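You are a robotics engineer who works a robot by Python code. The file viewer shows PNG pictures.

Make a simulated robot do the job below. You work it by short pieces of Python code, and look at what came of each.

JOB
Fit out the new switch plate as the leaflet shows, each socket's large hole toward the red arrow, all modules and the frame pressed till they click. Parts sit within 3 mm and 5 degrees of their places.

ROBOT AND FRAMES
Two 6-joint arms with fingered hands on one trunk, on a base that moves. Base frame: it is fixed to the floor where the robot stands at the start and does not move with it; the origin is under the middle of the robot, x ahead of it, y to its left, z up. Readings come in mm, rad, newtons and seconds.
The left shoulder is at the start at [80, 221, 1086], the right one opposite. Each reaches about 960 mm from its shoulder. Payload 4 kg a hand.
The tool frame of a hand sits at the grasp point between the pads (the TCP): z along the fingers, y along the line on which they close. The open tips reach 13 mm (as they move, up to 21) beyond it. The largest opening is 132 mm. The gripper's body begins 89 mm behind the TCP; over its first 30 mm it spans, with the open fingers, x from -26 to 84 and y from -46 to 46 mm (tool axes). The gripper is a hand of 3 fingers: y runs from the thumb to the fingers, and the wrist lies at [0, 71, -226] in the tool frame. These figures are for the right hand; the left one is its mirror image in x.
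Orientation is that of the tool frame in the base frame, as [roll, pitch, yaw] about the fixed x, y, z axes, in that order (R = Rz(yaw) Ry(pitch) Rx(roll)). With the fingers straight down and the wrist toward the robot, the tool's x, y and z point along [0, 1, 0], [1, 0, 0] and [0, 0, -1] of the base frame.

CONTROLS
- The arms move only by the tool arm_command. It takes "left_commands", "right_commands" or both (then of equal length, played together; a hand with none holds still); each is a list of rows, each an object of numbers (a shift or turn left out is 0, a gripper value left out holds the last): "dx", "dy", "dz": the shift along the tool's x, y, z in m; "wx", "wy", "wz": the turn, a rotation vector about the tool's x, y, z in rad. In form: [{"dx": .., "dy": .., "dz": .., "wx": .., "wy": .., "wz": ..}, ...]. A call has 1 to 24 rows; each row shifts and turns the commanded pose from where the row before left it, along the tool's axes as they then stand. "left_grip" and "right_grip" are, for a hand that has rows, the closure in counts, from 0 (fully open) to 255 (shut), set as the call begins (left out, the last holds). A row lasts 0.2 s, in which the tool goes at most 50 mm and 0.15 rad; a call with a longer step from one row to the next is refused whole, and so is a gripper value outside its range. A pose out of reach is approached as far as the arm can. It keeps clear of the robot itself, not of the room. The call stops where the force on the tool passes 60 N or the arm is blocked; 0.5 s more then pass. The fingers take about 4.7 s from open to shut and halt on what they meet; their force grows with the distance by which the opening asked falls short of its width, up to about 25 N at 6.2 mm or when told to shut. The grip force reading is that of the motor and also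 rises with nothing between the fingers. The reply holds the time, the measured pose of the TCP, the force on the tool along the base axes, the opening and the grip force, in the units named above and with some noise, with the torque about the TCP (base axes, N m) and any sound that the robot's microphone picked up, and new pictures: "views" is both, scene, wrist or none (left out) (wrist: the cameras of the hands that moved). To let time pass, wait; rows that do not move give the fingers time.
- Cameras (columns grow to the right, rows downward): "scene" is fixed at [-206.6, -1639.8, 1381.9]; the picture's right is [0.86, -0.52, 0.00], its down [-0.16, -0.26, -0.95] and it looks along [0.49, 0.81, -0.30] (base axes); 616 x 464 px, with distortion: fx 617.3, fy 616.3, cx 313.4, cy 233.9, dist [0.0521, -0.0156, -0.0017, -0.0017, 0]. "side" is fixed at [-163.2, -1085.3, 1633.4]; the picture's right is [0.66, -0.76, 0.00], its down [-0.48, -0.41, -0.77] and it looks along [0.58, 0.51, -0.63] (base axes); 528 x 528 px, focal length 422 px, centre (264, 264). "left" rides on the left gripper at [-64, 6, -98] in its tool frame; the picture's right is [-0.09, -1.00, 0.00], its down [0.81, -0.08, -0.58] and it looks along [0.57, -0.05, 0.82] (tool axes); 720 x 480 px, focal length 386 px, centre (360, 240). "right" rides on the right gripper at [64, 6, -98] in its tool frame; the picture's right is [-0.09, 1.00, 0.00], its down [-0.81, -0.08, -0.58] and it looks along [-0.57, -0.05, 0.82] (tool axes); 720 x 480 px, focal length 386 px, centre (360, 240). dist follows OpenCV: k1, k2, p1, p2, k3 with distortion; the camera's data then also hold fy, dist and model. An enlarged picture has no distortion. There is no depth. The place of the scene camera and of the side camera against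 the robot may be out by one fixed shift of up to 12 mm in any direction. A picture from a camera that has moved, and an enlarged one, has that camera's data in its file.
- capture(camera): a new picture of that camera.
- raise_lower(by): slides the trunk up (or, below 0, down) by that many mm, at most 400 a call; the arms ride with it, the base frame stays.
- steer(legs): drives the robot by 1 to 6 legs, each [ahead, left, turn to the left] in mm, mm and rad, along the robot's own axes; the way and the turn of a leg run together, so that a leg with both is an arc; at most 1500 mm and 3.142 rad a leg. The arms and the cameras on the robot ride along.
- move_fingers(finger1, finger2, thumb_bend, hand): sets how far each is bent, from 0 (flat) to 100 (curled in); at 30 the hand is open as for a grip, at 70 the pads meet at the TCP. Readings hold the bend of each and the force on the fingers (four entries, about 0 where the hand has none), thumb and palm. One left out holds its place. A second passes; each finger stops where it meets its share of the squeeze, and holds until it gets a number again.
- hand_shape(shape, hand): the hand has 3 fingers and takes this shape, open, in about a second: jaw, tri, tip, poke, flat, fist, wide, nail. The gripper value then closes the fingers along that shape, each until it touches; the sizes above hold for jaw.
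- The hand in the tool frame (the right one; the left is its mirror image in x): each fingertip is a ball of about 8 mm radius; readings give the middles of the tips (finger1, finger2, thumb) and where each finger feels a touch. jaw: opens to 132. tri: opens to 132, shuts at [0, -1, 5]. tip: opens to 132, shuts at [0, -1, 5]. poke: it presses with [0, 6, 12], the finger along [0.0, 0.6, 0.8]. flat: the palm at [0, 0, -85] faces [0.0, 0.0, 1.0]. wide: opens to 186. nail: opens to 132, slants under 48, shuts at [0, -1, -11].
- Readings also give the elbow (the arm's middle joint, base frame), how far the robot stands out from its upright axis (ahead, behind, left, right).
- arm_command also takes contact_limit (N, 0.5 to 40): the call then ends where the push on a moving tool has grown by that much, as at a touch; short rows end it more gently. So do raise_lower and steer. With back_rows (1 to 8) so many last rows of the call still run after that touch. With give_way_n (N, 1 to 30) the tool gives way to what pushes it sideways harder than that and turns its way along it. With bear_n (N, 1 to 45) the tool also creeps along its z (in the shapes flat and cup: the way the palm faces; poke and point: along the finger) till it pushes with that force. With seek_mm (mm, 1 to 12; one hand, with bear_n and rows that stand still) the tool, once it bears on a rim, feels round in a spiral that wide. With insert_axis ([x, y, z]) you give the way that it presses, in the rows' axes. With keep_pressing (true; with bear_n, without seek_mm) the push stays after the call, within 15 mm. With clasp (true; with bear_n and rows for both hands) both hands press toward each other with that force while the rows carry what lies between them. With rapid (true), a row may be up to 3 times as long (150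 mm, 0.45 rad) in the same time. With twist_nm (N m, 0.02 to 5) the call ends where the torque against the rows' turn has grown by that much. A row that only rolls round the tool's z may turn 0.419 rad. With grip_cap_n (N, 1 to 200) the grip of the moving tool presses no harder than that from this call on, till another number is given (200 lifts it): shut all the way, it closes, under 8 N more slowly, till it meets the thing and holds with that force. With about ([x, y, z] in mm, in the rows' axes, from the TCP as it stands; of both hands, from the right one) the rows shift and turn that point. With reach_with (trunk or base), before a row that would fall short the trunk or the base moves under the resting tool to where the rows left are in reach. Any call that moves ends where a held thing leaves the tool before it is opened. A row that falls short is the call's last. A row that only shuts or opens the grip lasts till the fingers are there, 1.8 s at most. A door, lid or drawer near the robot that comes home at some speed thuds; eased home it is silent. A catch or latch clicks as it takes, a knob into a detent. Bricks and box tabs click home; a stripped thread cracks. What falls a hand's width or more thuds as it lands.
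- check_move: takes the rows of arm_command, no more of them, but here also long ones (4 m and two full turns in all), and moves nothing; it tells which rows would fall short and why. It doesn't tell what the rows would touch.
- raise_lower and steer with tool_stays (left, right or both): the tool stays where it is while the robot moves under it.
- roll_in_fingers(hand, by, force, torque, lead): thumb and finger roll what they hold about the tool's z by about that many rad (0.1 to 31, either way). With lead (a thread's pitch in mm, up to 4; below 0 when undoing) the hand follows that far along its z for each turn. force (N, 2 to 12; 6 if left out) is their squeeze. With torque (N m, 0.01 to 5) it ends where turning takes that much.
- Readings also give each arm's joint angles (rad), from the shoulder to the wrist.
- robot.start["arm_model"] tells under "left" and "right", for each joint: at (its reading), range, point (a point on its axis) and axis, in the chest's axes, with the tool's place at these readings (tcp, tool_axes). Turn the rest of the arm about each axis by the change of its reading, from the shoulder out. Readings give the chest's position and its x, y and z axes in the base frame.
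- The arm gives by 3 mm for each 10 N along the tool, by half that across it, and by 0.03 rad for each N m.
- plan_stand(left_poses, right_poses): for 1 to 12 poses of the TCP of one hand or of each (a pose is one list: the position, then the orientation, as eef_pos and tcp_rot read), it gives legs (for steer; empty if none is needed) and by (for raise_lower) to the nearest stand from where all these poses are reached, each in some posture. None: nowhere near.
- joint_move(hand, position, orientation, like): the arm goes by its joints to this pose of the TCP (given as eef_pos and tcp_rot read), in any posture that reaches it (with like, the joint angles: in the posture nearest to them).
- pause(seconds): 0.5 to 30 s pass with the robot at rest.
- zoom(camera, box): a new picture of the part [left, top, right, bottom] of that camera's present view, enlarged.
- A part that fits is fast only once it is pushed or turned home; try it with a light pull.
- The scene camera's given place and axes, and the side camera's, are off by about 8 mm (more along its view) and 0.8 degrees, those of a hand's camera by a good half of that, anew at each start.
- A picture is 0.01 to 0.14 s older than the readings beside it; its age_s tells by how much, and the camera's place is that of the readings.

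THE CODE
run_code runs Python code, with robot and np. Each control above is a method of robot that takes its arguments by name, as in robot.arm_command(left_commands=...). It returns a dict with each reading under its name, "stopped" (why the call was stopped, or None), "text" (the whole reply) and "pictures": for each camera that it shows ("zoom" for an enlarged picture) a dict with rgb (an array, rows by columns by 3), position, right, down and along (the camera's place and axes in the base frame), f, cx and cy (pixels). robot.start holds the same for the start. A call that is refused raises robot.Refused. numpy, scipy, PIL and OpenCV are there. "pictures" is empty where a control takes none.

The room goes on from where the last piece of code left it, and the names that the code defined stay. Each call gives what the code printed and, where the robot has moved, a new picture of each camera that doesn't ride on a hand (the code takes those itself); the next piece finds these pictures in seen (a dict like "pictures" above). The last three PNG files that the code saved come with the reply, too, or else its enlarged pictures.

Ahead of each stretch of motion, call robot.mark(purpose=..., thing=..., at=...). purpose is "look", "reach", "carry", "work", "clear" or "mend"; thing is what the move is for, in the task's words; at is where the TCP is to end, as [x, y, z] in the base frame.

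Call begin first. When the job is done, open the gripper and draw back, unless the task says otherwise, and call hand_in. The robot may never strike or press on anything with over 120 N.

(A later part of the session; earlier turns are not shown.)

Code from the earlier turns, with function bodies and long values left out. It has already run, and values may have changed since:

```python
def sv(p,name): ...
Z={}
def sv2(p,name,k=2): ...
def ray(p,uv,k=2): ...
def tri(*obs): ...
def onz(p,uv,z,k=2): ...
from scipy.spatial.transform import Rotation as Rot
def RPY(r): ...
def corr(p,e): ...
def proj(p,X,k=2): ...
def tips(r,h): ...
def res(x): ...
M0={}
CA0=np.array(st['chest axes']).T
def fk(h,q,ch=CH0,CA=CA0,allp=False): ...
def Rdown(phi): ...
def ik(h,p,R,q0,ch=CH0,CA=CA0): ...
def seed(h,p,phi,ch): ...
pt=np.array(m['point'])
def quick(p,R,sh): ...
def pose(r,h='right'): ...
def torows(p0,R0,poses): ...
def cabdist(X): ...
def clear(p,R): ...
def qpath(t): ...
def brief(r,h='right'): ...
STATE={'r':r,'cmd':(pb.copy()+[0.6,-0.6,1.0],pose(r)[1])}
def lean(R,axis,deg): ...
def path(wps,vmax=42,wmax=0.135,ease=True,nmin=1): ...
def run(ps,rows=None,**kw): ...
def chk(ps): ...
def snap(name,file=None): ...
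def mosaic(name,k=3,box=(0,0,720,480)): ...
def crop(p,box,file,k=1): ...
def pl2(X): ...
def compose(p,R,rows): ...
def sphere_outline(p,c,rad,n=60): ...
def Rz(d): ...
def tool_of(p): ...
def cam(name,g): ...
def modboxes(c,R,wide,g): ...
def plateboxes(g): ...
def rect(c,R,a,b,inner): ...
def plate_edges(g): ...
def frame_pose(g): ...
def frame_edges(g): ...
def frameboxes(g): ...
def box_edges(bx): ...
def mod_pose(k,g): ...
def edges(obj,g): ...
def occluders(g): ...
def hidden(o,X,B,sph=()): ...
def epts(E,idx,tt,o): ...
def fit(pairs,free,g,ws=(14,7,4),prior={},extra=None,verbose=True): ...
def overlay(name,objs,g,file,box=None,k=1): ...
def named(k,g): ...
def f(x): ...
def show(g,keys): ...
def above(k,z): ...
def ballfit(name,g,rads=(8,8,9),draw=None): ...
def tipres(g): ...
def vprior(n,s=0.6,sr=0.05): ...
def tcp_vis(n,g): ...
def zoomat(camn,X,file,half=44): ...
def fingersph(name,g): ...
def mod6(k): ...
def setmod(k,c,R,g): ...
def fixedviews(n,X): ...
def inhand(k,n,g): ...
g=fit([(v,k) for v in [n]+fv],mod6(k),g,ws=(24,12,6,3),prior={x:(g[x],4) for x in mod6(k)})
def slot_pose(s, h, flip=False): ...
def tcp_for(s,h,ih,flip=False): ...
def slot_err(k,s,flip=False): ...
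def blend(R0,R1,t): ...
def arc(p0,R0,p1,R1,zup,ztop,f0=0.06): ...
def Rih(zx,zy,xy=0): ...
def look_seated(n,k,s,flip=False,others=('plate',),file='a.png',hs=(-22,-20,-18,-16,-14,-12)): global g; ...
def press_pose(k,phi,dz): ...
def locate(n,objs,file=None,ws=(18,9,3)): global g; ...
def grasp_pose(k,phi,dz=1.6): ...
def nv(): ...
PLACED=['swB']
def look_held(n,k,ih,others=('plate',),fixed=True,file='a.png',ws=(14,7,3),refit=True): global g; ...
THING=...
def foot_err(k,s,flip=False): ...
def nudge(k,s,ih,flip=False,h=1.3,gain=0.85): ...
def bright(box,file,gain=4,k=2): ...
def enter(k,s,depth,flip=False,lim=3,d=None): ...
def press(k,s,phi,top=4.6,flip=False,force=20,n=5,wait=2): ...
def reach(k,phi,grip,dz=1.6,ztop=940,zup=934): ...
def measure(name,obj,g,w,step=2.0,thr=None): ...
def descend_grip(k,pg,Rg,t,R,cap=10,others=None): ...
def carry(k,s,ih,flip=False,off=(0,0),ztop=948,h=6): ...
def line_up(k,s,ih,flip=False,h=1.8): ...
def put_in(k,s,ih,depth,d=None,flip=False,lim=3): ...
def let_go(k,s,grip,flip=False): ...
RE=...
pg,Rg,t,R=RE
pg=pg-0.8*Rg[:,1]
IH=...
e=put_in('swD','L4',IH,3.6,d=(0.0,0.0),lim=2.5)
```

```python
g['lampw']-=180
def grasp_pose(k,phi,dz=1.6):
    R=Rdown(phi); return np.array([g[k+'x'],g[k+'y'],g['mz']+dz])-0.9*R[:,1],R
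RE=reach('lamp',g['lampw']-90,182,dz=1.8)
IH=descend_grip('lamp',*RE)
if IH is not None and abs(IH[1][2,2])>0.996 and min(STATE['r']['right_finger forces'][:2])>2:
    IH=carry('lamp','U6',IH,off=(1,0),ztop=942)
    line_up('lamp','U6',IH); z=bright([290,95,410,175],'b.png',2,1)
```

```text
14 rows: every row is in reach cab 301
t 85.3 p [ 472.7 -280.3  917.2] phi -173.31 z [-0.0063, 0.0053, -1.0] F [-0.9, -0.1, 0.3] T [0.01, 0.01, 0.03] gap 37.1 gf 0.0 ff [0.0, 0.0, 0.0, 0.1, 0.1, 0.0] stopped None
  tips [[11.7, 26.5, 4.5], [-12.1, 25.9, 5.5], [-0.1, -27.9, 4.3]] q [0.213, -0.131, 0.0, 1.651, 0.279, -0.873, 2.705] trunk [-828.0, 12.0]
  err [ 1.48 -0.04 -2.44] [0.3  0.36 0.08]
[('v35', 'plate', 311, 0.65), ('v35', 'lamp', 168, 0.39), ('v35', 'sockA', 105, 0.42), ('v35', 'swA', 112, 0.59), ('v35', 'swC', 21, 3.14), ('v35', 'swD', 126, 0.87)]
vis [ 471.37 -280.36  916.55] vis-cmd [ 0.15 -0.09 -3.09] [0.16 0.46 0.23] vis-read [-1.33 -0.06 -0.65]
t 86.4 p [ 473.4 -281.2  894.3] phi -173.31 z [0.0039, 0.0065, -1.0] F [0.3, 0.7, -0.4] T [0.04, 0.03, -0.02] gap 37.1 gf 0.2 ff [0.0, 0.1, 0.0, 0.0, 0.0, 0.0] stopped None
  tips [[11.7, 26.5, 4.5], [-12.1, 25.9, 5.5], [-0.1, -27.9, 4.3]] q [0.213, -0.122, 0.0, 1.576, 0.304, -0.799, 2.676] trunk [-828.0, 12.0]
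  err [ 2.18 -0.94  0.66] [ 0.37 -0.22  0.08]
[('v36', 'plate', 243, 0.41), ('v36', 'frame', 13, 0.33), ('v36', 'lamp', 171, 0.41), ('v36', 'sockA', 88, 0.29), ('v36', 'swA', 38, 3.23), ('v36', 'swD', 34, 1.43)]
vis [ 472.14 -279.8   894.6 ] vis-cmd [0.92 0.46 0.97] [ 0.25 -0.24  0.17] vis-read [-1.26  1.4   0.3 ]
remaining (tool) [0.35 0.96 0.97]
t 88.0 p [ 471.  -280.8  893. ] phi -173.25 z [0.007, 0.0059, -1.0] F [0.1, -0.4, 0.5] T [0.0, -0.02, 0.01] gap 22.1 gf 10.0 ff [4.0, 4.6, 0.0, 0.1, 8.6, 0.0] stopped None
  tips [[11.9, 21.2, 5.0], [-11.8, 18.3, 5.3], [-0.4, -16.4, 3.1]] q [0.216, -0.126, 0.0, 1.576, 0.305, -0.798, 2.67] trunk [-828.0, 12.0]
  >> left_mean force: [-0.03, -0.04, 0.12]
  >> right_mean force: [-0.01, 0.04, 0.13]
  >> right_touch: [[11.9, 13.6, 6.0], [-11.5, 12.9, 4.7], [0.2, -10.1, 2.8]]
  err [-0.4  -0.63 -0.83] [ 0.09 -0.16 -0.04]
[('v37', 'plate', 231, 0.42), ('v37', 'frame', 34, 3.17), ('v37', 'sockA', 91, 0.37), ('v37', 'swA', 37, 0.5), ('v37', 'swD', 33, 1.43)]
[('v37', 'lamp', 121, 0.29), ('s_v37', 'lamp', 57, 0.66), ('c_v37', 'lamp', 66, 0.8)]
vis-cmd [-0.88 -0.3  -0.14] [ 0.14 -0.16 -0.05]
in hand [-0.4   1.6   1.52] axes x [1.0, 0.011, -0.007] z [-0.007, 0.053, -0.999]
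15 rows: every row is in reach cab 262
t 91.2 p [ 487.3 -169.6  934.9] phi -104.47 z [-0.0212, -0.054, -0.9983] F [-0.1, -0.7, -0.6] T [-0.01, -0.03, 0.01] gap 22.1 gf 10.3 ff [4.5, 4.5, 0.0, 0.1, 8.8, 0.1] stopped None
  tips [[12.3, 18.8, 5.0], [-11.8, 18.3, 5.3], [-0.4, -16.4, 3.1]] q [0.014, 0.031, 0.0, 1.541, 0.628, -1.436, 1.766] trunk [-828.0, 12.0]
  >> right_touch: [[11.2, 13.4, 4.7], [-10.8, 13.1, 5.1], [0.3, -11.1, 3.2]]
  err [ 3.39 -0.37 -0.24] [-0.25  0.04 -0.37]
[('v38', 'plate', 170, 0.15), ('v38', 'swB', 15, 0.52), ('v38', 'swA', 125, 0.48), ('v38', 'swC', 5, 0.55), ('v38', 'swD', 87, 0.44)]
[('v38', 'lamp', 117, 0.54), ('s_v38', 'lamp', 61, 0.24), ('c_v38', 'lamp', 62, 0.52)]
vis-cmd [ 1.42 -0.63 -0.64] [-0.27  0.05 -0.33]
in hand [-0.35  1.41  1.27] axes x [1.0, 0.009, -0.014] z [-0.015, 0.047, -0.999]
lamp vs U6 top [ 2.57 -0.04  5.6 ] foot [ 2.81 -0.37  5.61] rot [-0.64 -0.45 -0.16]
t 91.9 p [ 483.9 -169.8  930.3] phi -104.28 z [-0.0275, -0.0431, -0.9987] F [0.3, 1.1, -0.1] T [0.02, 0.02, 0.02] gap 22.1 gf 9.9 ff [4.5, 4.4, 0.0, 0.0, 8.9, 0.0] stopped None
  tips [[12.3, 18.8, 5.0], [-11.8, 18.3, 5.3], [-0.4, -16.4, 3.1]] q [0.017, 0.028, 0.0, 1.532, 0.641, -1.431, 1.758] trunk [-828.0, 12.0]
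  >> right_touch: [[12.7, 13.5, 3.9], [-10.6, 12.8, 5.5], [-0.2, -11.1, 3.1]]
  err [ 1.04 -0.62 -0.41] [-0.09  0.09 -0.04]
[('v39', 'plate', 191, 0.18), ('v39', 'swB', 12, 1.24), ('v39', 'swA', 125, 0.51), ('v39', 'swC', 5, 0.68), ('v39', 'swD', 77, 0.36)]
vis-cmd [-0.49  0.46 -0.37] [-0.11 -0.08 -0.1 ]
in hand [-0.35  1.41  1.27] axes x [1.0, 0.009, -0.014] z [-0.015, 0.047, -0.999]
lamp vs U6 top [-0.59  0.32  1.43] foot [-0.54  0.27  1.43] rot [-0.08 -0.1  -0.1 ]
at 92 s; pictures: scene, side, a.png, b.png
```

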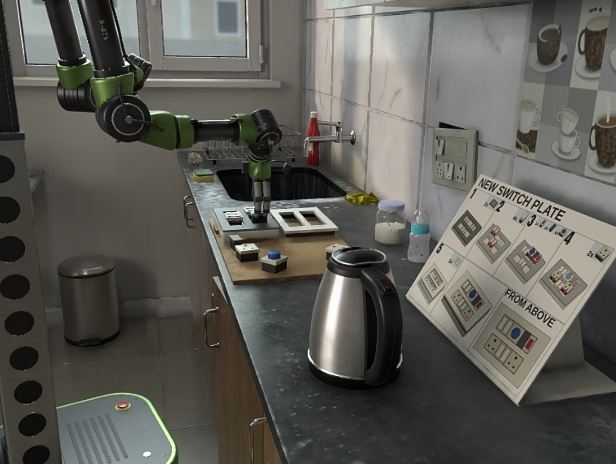

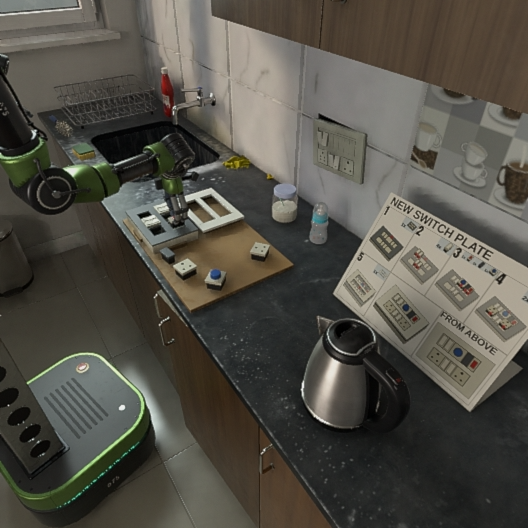

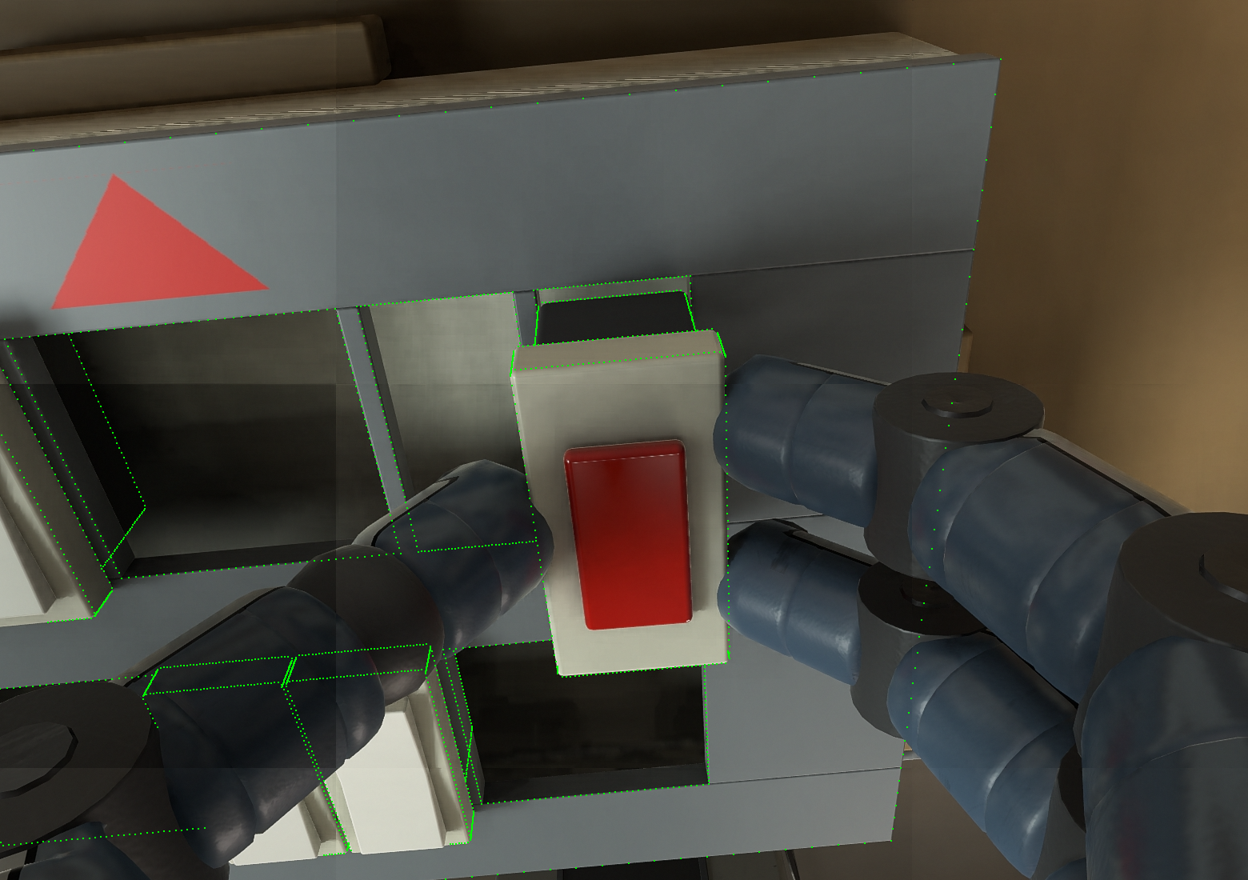

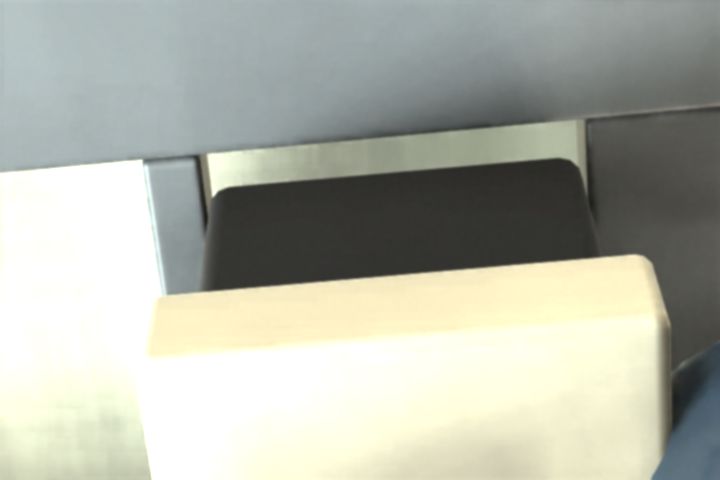

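```python
e=put_in('lamp','U6',IH,11,d=(0.75,-0.3))
if e[2]<-8 and STATE['r']['stopped'] is None:
    gap=let_go('lamp','U6',195)
    if gap<2.3: print(press('lamp','U6',g['pyaw']-90,top=2.5))
z=zoomat('side',STATE['cmd'][0]-[0,0,15],'b.png')
```

```text
t 93.8 p [ 483.8 -168.2  918.5] phi -104.40 z [-0.0269, -0.0443, -0.9987] F [-0.2, 0.3, -0.5] T [0.01, -0.04, 0.02] gap 22.2 gf 10.5 ff [4.5, 4.4, 0.1, 0.0, 9.1, 0.0] stopped None
  tips [[12.3, 18.8, 5.0], [-11.8, 18.3, 5.3], [-0.4, -16.4, 3.1]] q [0.019, 0.033, 0.0, 1.491, 0.644, -1.405, 1.737] trunk [-828.0, 12.0]
  >> right_touch: [[12.8, 12.9, 4.1], [-10.8, 12.9, 4.8], [-0.5, -10.4, 3.0]]
  err [0.29 1.46 0.22] [-0.16  0.05 -0.15]
[('v40', 'plate', 168, 0.17), ('v40', 'swB', 7, 1.34), ('v40', 'swA', 105, 0.49), ('v40', 'swC', 4, 0.79), ('v40', 'swD', 79, 0.55)]
vis-cmd [-0.86  0.33  0.48] [-0.12 -0.06 -0.15]
in hand [-0.35  1.41  1.27] axes x [1.0, 0.009, -0.014] z [-0.015, 0.047, -0.999]
lamp vs U6 top [ -0.17  -0.2  -10.15] foot [ -0.12  -0.26 -10.15] rot [-0.1  -0.09 -0.15]
t 94.9 p [ 484.  -168.2  918.6] phi -104.28 z [-0.0256, -0.0436, -0.9987] F [0.4, -0.6, 0.1] T [0.0, 0.0, -0.01] gap 31.7 gf 0.1 ff [0.0, 0.0, 0.1, 0.0, 0.1, 0.0] stopped None
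  tips [[12.0, 23.0, 5.1], [-12.3, 23.1, 5.4], [-0.7, -22.3, 2.7]] q [0.019, 0.033, 0.0, 1.491, 0.644, -1.405, 1.735] trunk [-828.0, 12.0]
  >> left_mean force: [0.13, 0.11, 0.2]
  >> right_mean force: [-0.05, 0.18, -0.03]
  err [0.49 1.46 0.32] [-0.12 -0.02 -0.04]
[('v41', 'plate', 185, 0.17), ('v41', 'swB', 7, 1.45), ('v41', 'swA', 105, 0.57), ('v41', 'swC', 4, 0.77), ('v41', 'swD', 87, 0.59)]
[(196, np.float64(1.7)), (124, np.float64(4.7)), (97, np.float64(9.1)), (99, np.float64(9.1))]
lamp vs U6 top [ -0.05  -0.31 -20.19] foot [  0.1   -0.28 -20.19] rot [ 0.06 -0.29 -0.14]
gap under cap 1.75 vis-cmd [-0.71  0.24  0.6 ]
t 96.5 p [ 482.1 -169.8  927.3] phi -104.84 z [0.0006, -0.0018, -1.0] F [-0.3, 0.6, 0.0] T [0.01, -0.01, 0.01] gap 1.1 gf 0.0 ff [0.1, 0.0, 0.0, 0.0, 0.1, 0.1] stopped None
  tips [[11.6, 7.6, 5.0], [-11.6, 6.0, 4.5], [-0.1, -9.8, 4.1]] q [0.045, 0.01, 0.0, 1.534, 0.689, -1.412, 1.717] trunk [-828.0, 12.0]
  >> left_mean force: [0.08, 0.11, 0.1]
  >> right_mean force: [0.17, 0.1, 0.3]
  err [-0.03  0.51  0.58] [-0.1  -0.03 -0.08]
t 97.6 p [ 483.5 -168.4  921.4] phi -104.90 z [0.0023, 0.001, -1.0] F [-3.3, -1.5, 15.0] T [0.02, 0.08, -0.02] gap 0.0 gf 7.4 ff [6.8, 12.2, 0.0, 0.0, 0.0, 0.0] stopped None
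  tips [[11.9, 1.3, 3.1], [-12.4, 0.5, 2.4], [-0.5, -6.2, 2.7]] q [0.047, 0.019, 0.0, 1.503, 0.693, -1.395, 1.702] trunk [-828.0, 12.0]
  >> left_mean force: [0.14, 0.19, -0.28]
  >> right_mean force: [-0.73, -0.39, 8.37]
  >> right_touch: [[8.5, -0.2, 9.7], [-8.7, -1.3, 9.7], -]
  >> heard: snap
  err [ 1.37  1.91 -5.32] [ 0.06 -0.13 -0.14]
[('v42', 'plate', 200, 0.3), ('v42', 'swB', 9, 1.04), ('v42', 'swA', 126, 0.5), ('v42', 'swC', 4, 0.58), ('v42', 'swD', 65, 0.48)]
[(142, np.float64(0.8)), (142, np.float64(0.8))]
lamp vs U6 top [  0.17  -0.19 -21.11] foot [ -0.05  -0.29 -21.11] rot [-0.2   0.42 -0.82]
gap under cap 0.83 vis-cmd [-0.56  0.55 -5.61]
True
at 98 s; pictures: scene, side, a.png, b.png
```

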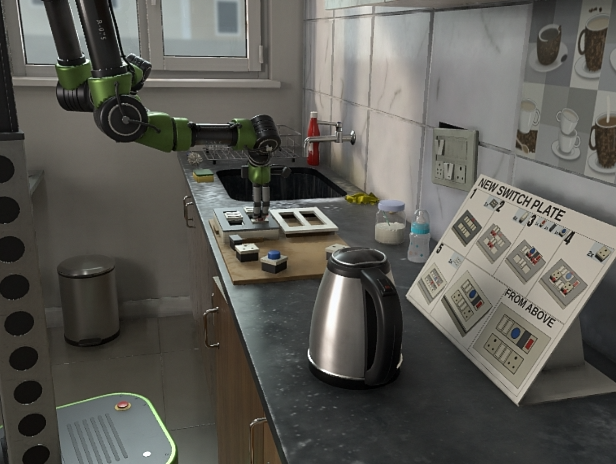

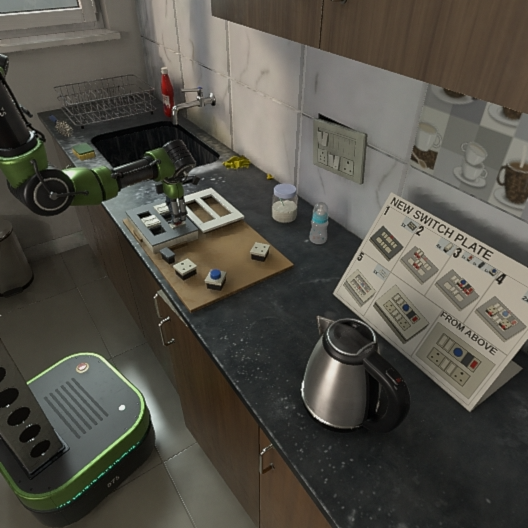

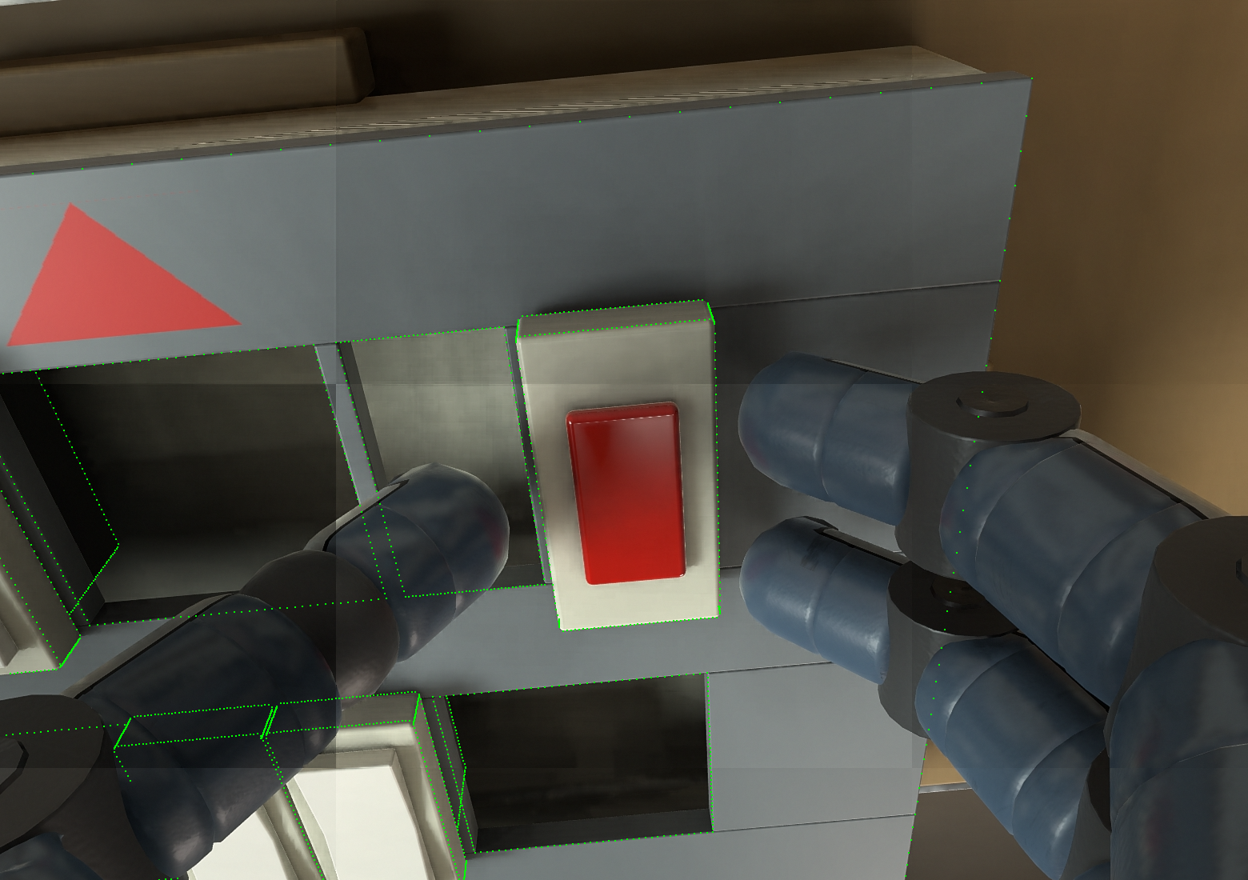

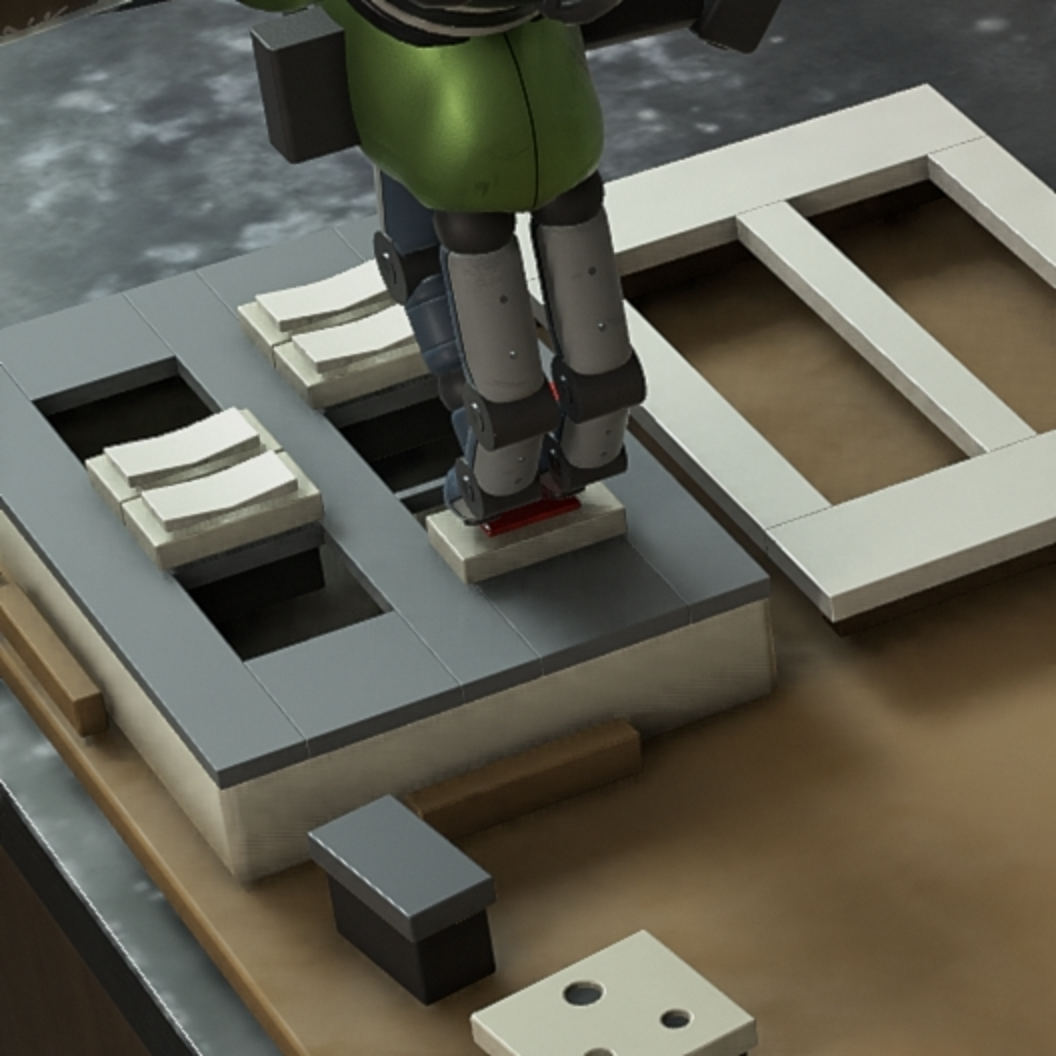

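```python
r=STATE['r']; CHn=np.array(r['chest position']); SHn=CHn+CA0@pt[1]; print(SHn,r['robot x, y, heading'],r['left_eef_pos'],r['stands out'])
UA=Rz(g['pyaw'])[:,0]; UB=Rz(g['pyaw'])[:,1]
def sl(s,z): return np.r_[slot_pose(s,0)[0][:2],z]
need2=[('blank',above('blank',920),174),('U5',sl('U5',936),75.2),('U5lo',sl('U5',915),75.2),('dim',above('dim',893),117.4),('U3',sl('U3',945),165.2),('sA',above('sockA',935),83.3),('sB',above('sockB',893),112.4),
('L1',sl('L1',936),-14.8),('L1lo',sl('L1',914),-14.8),('L6',sl('L6',936),-14.8),('L6lo',sl('L6',914),-14.8),('frame',np.array([638,-148,870]),165.2)]
print([n[0] for n in need2])
for s_ in (120,150,180,210,240):
    for t_ in (-25,0,25):
        d=-s_*UB-t_*UA
        print(s_,t_,d[:2].round(),np.array([quick(p,Rdown(phi),SHn+d) for _,p,phi in need2]))
print('base corners',[onz(cam('s_m1',g)|{k:Z['s_all'][k] for k in ('f','cx','cy')},uv,z) for uv,z in [((290,830),240),((308,880),100),((205,712),240)]])
cs=cam('s_m1',g)|{k:Z['s_all'][k] for k in ('f','cx','cy')}; cc=cam('c_m',g)|{k:Z['c_all'][k] for k in ('f','cx','cy')}
print('door corner',tri((cs,(313,583)),(cc,(424,550))),'handle',tri((cs,(327,689)),(cc,(410,689))),'plinth',onz(cs,(371,848),0))
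```

```text
[  77.5  -219.5  1575.02] [-0.3, -1.0, 0.003] [379.3, 615.1, 1044.2] [570.0, 290.0, 634.0, 298.0]
['blank', 'U5', 'U5lo', 'dim', 'U3', 'sA', 'sB', 'L1', 'L1lo', 'L6', 'L6lo', 'frame']
120 -25 [  -6. -122.] [ 0.53  0.06  0.13  0.88  0.86  0.2   0.88  0.11  0.18 -0.05  0.02 -9.  ]
120 0 [ -31. -116.] [ 0.47  0.11  0.18  0.88  0.82  0.22  0.92  0.13  0.21 -0.04  0.02 -9.  ]
120 25 [ -55. -110.] [ 0.4   0.16  0.24  0.89  0.8   0.24  0.97  0.17 -9.   -0.03  0.04 -9.  ]
150 -25 [ -14. -151.] [ 0.62  0.08  0.15  0.82  0.86  0.15  0.85  0.18  0.26 -0.01  0.06 -9.  ]
150 0 [ -38. -145.] [ 0.56  0.14  0.22  0.83  0.88  0.17  0.89  0.21 -9.    0.    0.07 -9.  ]
150 25 [ -62. -139.] [ 0.5   0.2  -9.    0.84  0.86  0.2   0.95 -9.   -9.    0.02  0.09 -9.  ]
180 -25 [ -22. -180.] [ 0.7   0.12  0.21  0.76  0.86  0.11  0.82  0.27 -9.    0.04  0.11 -9.  ]
180 0 [ -46. -174.] [ 0.63  0.19 -9.    0.77  0.91  0.13  0.87 -9.   -9.    0.05  0.13 -9.  ]
180 25 [ -70. -168.] [ 0.58 -9.   -9.    0.79  0.92  0.16  0.94 -9.   -9.    0.08  0.16 -9.  ]
210 -25 [ -29. -209.] [ 0.76 -9.   -9.    0.7   0.87  0.07  0.8  -9.   -9.    0.09  0.17 -9.  ]
210 0 [ -53. -203.] [ 0.7  -9.   -9.    0.72  0.92  0.1   0.86 -9.   -9.    0.11  0.19 -9.  ]
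210 25 [ -78. -197.] [ 0.64 -9.   -9.    0.74  0.97  0.13 -9.   -9.   -9.    0.15  0.24 -9.  ]
240 -25 [ -37. -238.] [ 0.81 -9.   -9.    0.65  0.89  0.05  0.79 -9.   -9.    0.16  0.24 -9.  ]
240 0 [ -61. -232.] [ 0.76 -9.   -9.    0.68  0.94  0.08  0.86 -9.   -9.    0.19 -9.   -9.  ]
240 25 [ -85. -226.] [ 0.71 -9.   -9.    0.7   1.    0.11 -9.   -9.   -9.   -9.   -9.   -9.  ]
base corners [array([ 190.38, -209.09,  240.  ]), array([ 184.64, -232.78,  100.  ]), array([237.1 , 140.85, 240.  ])]
door corner (array([ 307.36, -269.33,  806.57]), [1.4, 1.4]) handle (array([ 267.46, -313.13,  644.54]), [0.9, 0.9]) plinth [ 336.97 -219.38    0.  ]
at 98 s; pictures: none, as the robot has not moved
```

```python
g['blankw']+=180
pg,Rg=grasp_pose('blank',g['blankw']-90,1.8)
robot.mark(purpose='reach',thing=THING['blank'],at=pg.round().tolist())
p0,R0=STATE['cmd']
r=run([(p0+[0,0,14],R0),(p0+[0,0,28],Rdown(-98)),(p0+[0,0,38],Rdown(-91))],right_grip=230)
r=robot.steer(legs=[[-31,-178,0]]); STATE['r']=r; brief(r); print(r['robot x, y, heading'],r['chest position'])
CHn=np.array(r['chest position']); CAn=np.array(r['chest axes']).T; SHn=CHn+CAn@pt[1]
q0=np.array(r['right_joint angles']); ph=np.r_[pg[:2],950]
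q1,mg,e=ik('right',ph,Rg,[-0.5,-0.1,0,1.7,-0.5,-1.0,-2.4],CHn,CAn); print(q1,mg,e)
for t in np.linspace(0,1,9):
    p,R=fk('right',q0+(q1-q0)*t,CHn,CAn); print(p,R[:,2],round(min((p+R@a)[2]-rr for a,rr in [([12,27,5],10),([-12,27,5],10),([0,-28,4],11),([0,-50,-42],14),([12,50,-42],14),([-12,50,-42],14),([70,6,-105],25)])),round(clear(p,R)))
```

```text
t 98.8 p [ 482.  -168.8  953.3] phi -90.86 z [0.001, -0.0026, -1.0] F [0.1, 0.2, -1.0] T [0.0, -0.02, 0.02] gap 11.8 gf 0.0 ff [0.1, 0.0, 0.0, 0.0, 0.1, 0.0] stopped None
  tips [[12.2, 13.9, 4.4], [-11.9, 14.4, 5.5], [0.2, -14.4, 3.7]] q [0.049, 0.047, 0.0, 1.567, 0.696, -1.623, 1.571] trunk [-828.0, 12.0]
  err [ 0.15  1.24 -0.86] [-0.15 -0.05  0.14]
t 100.9 p [ 449.6 -348.6  953.3] phi -90.97 z [-0.001, -0.0006, -1.0] F [-0.2, -0.4, -0.7] T [0.0, 0.03, 0.0] gap 11.8 gf 0.1 ff [0.0, 0.1, 0.1, 0.0, 0.0, 0.1] stopped None
  tips [[12.2, 13.9, 4.4], [-11.9, 14.4, 5.5], [0.2, -14.4, 3.7]] q [0.049, 0.047, 0.0, 1.567, 0.698, -1.625, 1.574] trunk [-828.0, 12.0]
[-32.2, -174.0, -0.004] [-30.0, -179.1, 1574.2]
[-0.56 -0.19  0.    1.8  -0.46 -1.08 -2.37] 0.6288979907016334 1.3481245378432534e-15
[ 447.22 -349.39  952.92] [ 0.  0. -1.] 938 241
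[ 489.85 -342.54  951.98] [ 0.36 -0.07 -0.93] 931 251
[ 520.76 -314.17  966.26] [ 0.63  0.02 -0.77] 938 264
[ 528.54 -269.09  983.14] [ 0.74  0.25 -0.62] 949 277
[ 509.5  -221.01  991.04] [ 0.67  0.5  -0.55] 954 292
[ 470.08 -187.08  984.61] [ 0.44  0.66 -0.61] 950 308
[ 424.97 -180.24  967.5 ] [ 0.18  0.63 -0.76] 939 325
[ 391.39 -202.68  951.14] [ 0.    0.38 -0.92] 930 342
[ 381.51 -243.77  950.  ] [-0. -0. -1.] 935 361
at 101 s; pictures: scene, side
```

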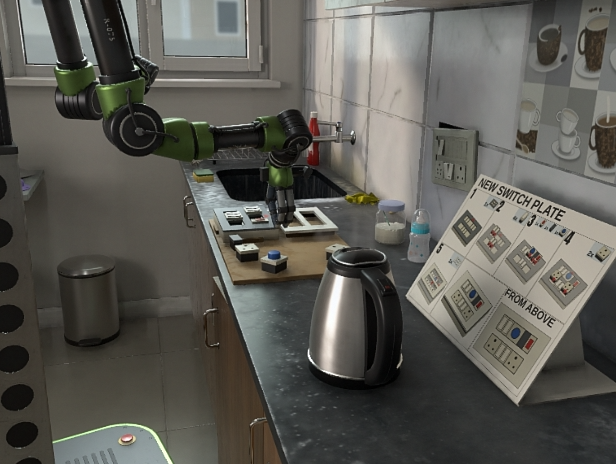

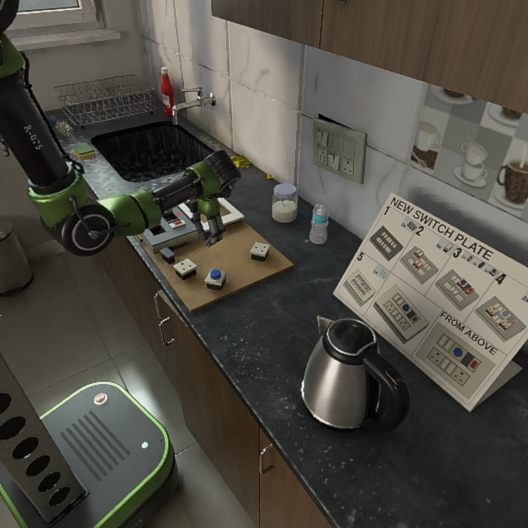

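```python
def eul(R): return Rot.from_matrix(R).as_euler('xyz').tolist()
r=robot.joint_move(hand='right',position=ph.tolist(),orientation=eul(Rg),like=q1.tolist()); STATE['r']=r; brief(r)
STATE['cmd']=(ph,Rg)
ps,rows=path([(pg+[0,0,26],Rg)],vmax=12)
r=run(ps+ps[-1:],right_grip=182); t,R=locate(nv(),['plate']+list(M0),'a.png',ws=(24,12,6,3))
```

```text
t 105.7 p [ 381.7 -243.8  951. ] phi 173.92 z [-0.0031, 0.0044, -1.0] F [0.0, 0.0, -1.0] T [-0.02, -0.02, 0.01] gap 11.8 gf 0.1 ff [0.0, 0.0, 0.0, 0.0, 0.0, 0.0] stopped None
  tips [[12.2, 13.9, 4.4], [-11.9, 14.4, 5.5], [0.2, -14.4, 3.7]] q [-0.548, -0.197, 0.0, 1.81, -0.457, -1.072, -2.379] trunk [-828.0, 12.0]
t 106.7 p [ 381.9 -241.7  922.4] phi 173.92 z [-0.0031, 0.0044, -1.0] F [-0.3, 0.4, -0.2] T [0.01, -0.01, 0.01] gap 36.2 gf 0.0 ff [0.0, 0.0, 0.1, 0.1, 0.0, 0.0] stopped None
  tips [[12.6, 27.5, 4.8], [-11.9, 26.2, 4.7], [-0.3, -28.8, 3.5]] q [-0.552, -0.187, 0.0, 1.716, -0.482, -0.998, -2.33] trunk [-828.0, 12.0]
  err [0.39 2.07 2.76] [ 0.25  0.18 -0.13]
[('v43', 'plate', 138, 0.99), ('v43', 'blank', 166, 0.31), ('v43', 'lamp', 30, 1.48), ('v43', 'swA', 56, 0.77), ('v43', 'swB', 11, 0.45), ('v43', 'swC', 46, 2.23), ('v43', 'swD', 164, 0.59)]
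vis [ 380.63 -242.92  920.87] vis-cmd [-0.87  0.85  1.23] [ 0.16  0.18 -0.08] vis-read [-1.27 -1.22 -1.53]
at 107 s; pictures: scene, side, a.png
```

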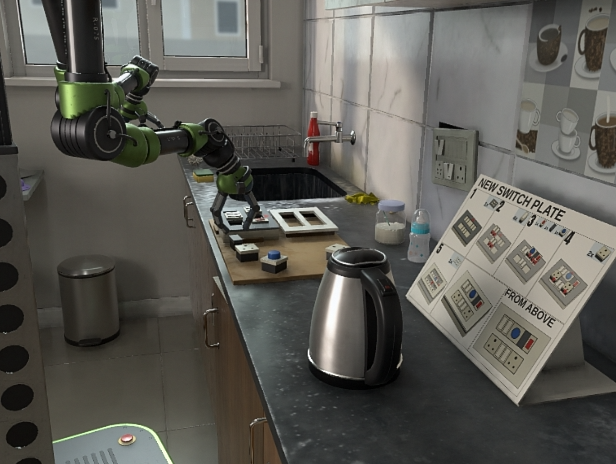

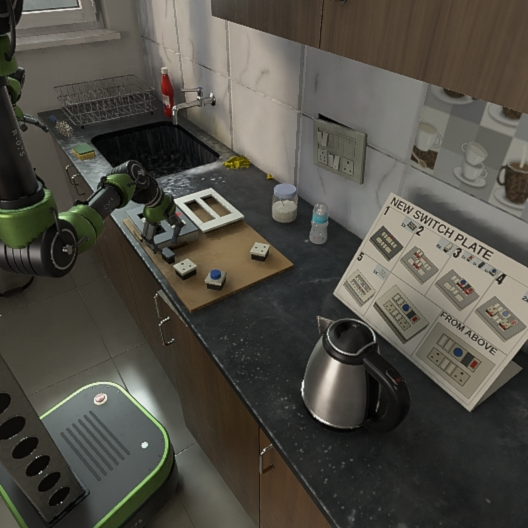

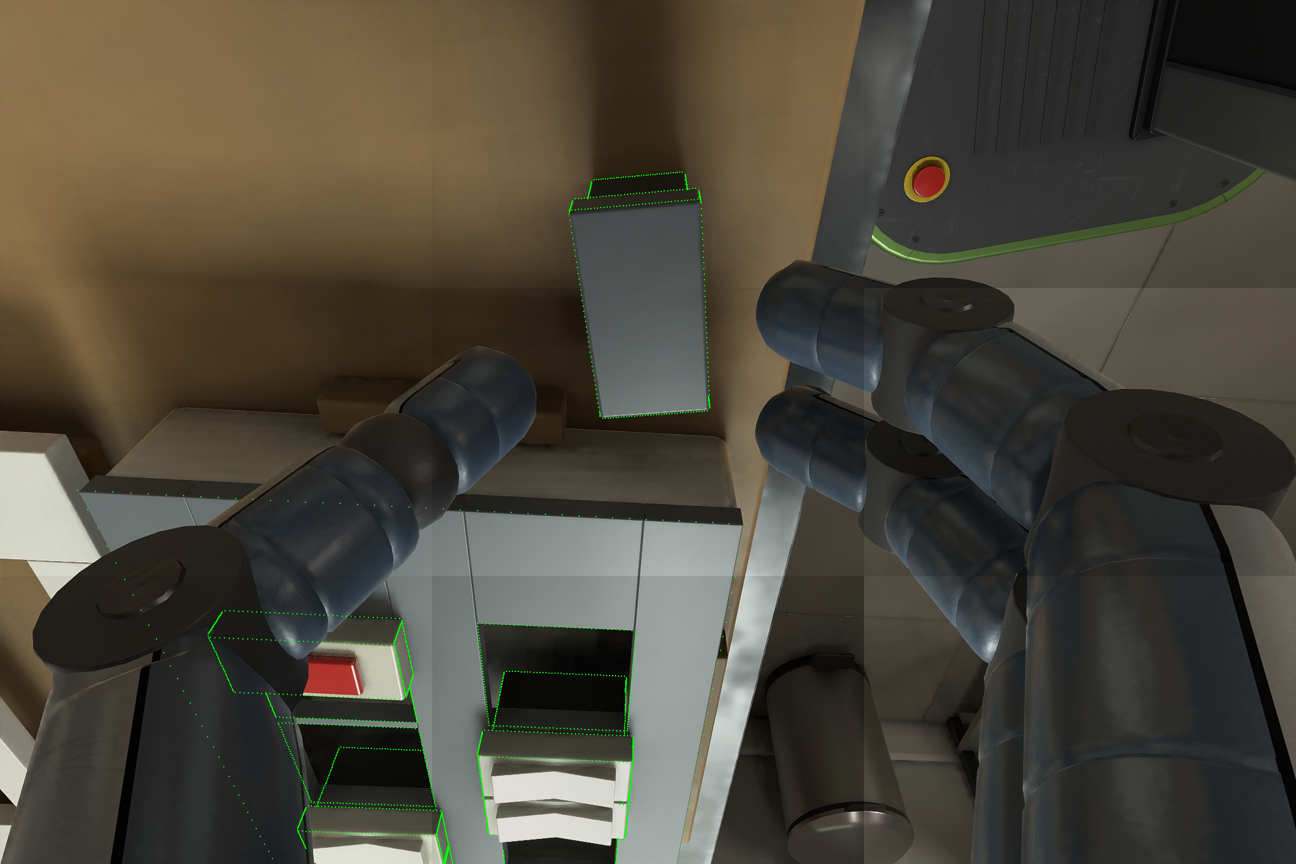

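```python
fv=fixedviews('v43',np.array([g['px'],g['py'],g['pz']]))
gg=fit([(v,'plate') for v in fv],['px','py','pyaw'],g,ws=(4,2),prior={k:(g[k],2) for k in ['px','py','pyaw']}); print([round(gg[k]-g[k],2) for k in ['px','py','pyaw']])
IH=descend_grip('blank',pg,Rg,t,R)
if IH is not None and abs(IH[1][2,2])>0.996 and min(STATE['r']['right_finger forces'][:2])>2:
    IH=carry('blank','U5',IH,flip=True,off=(0,1.5),ztop=949)
    if IH is not None: line_up('blank','U5',IH,True); z=bright([290,95,410,175],'b.png',3,1)
```

```text
[('s_v43', 'plate', 102, 0.1), ('c_v43', 'plate', 182, 0.26)]
[np.float64(0.67), np.float64(0.43), np.float64(0.01)]
t 107.8 p [ 382.9 -246.3  892.8] phi 173.74 z [0.0036, -0.0004, -1.0] F [0.3, 0.0, 0.2] T [0.0, -0.02, 0.05] gap 36.2 gf 0.1 ff [0.0, 0.1, 0.0, 0.0, 0.1, 0.0] stopped None
  tips [[12.6, 27.5, 4.8], [-12.1, 26.4, 4.9], [-0.3, -28.8, 3.5]] q [-0.546, -0.175, 0.0, 1.62, -0.515, -0.92, -2.283] trunk [-828.0, 12.0]
  err [ 1.39 -2.53 -0.84] [-0.02 -0.2  -0.3 ]
[('v44', 'plate', 92, 0.67), ('v44', 'frame', 6, 2.31), ('v44', 'blank', 166, 0.35), ('v44', 'lamp', 13, 1.59), ('v44', 'swA', 6, 0.18), ('v44', 'swD', 120, 0.7)]
vis [ 381.72 -245.6   892.57] vis-cmd [ 0.21 -1.83 -1.07] [-0.19 -0.18 -0.06] vis-read [-1.18  0.7  -0.23]
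remaining (tool) [-1.8   0.4  -1.07]
t 109.2 p [ 383.7 -244.1  894.1] phi 173.74 z [0.0036, -0.0004, -1.0] F [-0.2, -0.5, 0.7] T [-0.03, -0.01, 0.01] gap 20.0 gf 9.9 ff [4.7, 4.7, 0.0, 0.0, 9.4, 0.1] stopped None
  tips [[11.4, 19.3, 5.4], [-11.7, 19.1, 5.3], [-1.2, -16.9, 4.5]] q [-0.552, -0.173, 0.0, 1.618, -0.518, -0.923, -2.279] trunk [-828.0, 12.0]
  >> left_mean force: [0.07, 0.18, -0.16]
  >> right_mean force: [-0.14, -0.16, 0.06]
  >> right_touch: [[12.0, 13.0, 5.2], [-12.3, 12.6, 4.5], [0.2, -10.5, 4.1]]
  err [2.15 0.04 0.68] [ 0.17 -0.03 -0.24]
[('v45', 'plate', 105, 0.93), ('v45', 'frame', 9, 1.89), ('v45', 'lamp', 2, 1.06), ('v45', 'swA', 5, 0.42), ('v45', 'swD', 118, 0.53)]
[('v45', 'blank', 121, 0.39), ('s_v45', 'blank', 65, 0.73), ('c_v45', 'blank', 63, 0.32)]
vis-cmd [-0.38 -0.78 -0.19] [ 0.06 -0.07 -0.12]
in hand [-0.56  1.62  0.38] axes x [1.0, 0.0, -0.002] z [-0.002, 0.032, -0.999]
20 rows: every row is in reach cab 271
t 113.6 p [ 488.9 -143.8  933.7] phi 75.70 z [0.0068, 0.0267, -0.9996] F [-0.3, 0.2, -0.2] T [0.0, 0.01, 0.0] gap 19.5 gf 9.5 ff [4.6, 5.1, 0.1, 0.0, 9.6, 0.1] stopped None
  tips [[11.4, 19.3, 5.4], [-11.7, 19.1, 5.3], [-1.2, -16.9, 4.5]] q [-0.606, 0.548, 0.0, 0.801, -0.44, -1.859, -0.73] trunk [-828.0, 12.0]
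  >> right_touch: [[11.6, 13.5, 4.9], [-11.3, 13.0, 4.6], [0.2, -10.4, 3.6]]
  err [ 1.09  2.94 -0.33] [-0.2   0.16  0.44]
[('v46', 'plate', 81, 0.37), ('v46', 'swB', 29, 0.61), ('v46', 'swA', 69, 0.45), ('v46', 'swC', 34, 1.08), ('v46', 'swD', 47, 0.51), ('v46', 'lamp', 93, 1.13)]
[('v46', 'blank', 122, 0.23), ('s_v46', 'blank', 68, 0.8), ('c_v46', 'blank', 57, 1.05)]
vis-cmd [-0.4   2.59  0.15] [-0.27  0.24  0.34]
in hand [-0.7   1.36  0.74] axes x [1.0, 0.002, -0.01] z [-0.01, 0.024, -1.0]
blank vs U5 top [-0.92  3.66  5.77] foot [-1.24  3.71  5.78] rot [0.1  0.62 0.28]
t 115.0 p [ 489.9 -146.5  931. ] phi 75.15 z [0.018, 0.0289, -0.9994] F [0.8, 0.3, -0.8] T [0.02, -0.01, 0.02] gap 19.5 gf 10.2 ff [4.7, 4.9, 0.1, 0.1, 9.5, 0.1] stopped None
  tips [[11.4, 19.3, 5.4], [-11.7, 19.1, 5.3], [-1.2, -16.9, 4.5]] q [-0.602, 0.534, 0.0, 0.815, -0.44, -1.85, -0.719] trunk [-828.0, 12.0]
  >> right_touch: [[11.5, 13.0, 5.7], [-12.4, 12.3, 5.7], [0.1, -10.5, 4.6]]
  err [2.54 1.41 0.8 ] [ 0.45 -0.14 -0.19]
[('v47', 'plate', 82, 0.36), ('v47', 'swB', 30, 0.87), ('v47', 'swA', 74, 0.54), ('v47', 'swC', 31, 0.88), ('v47', 'swD', 56, 0.34), ('v47', 'lamp', 68, 1.58)]
vis-cmd [-0.17  0.06 -0.03] [ 0.37 -0.08 -0.22]
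in hand [-0.7   1.36  0.74] axes x [1.0, 0.002, -0.01] z [-0.01, 0.024, -1.0]
blank vs U5 top [-0.17  0.02  1.78] foot [-0.18  0.22  1.78] rot [ 0.38  0.02 -0.22]
at 115 s; pictures: scene, side, a.png, b.png
```

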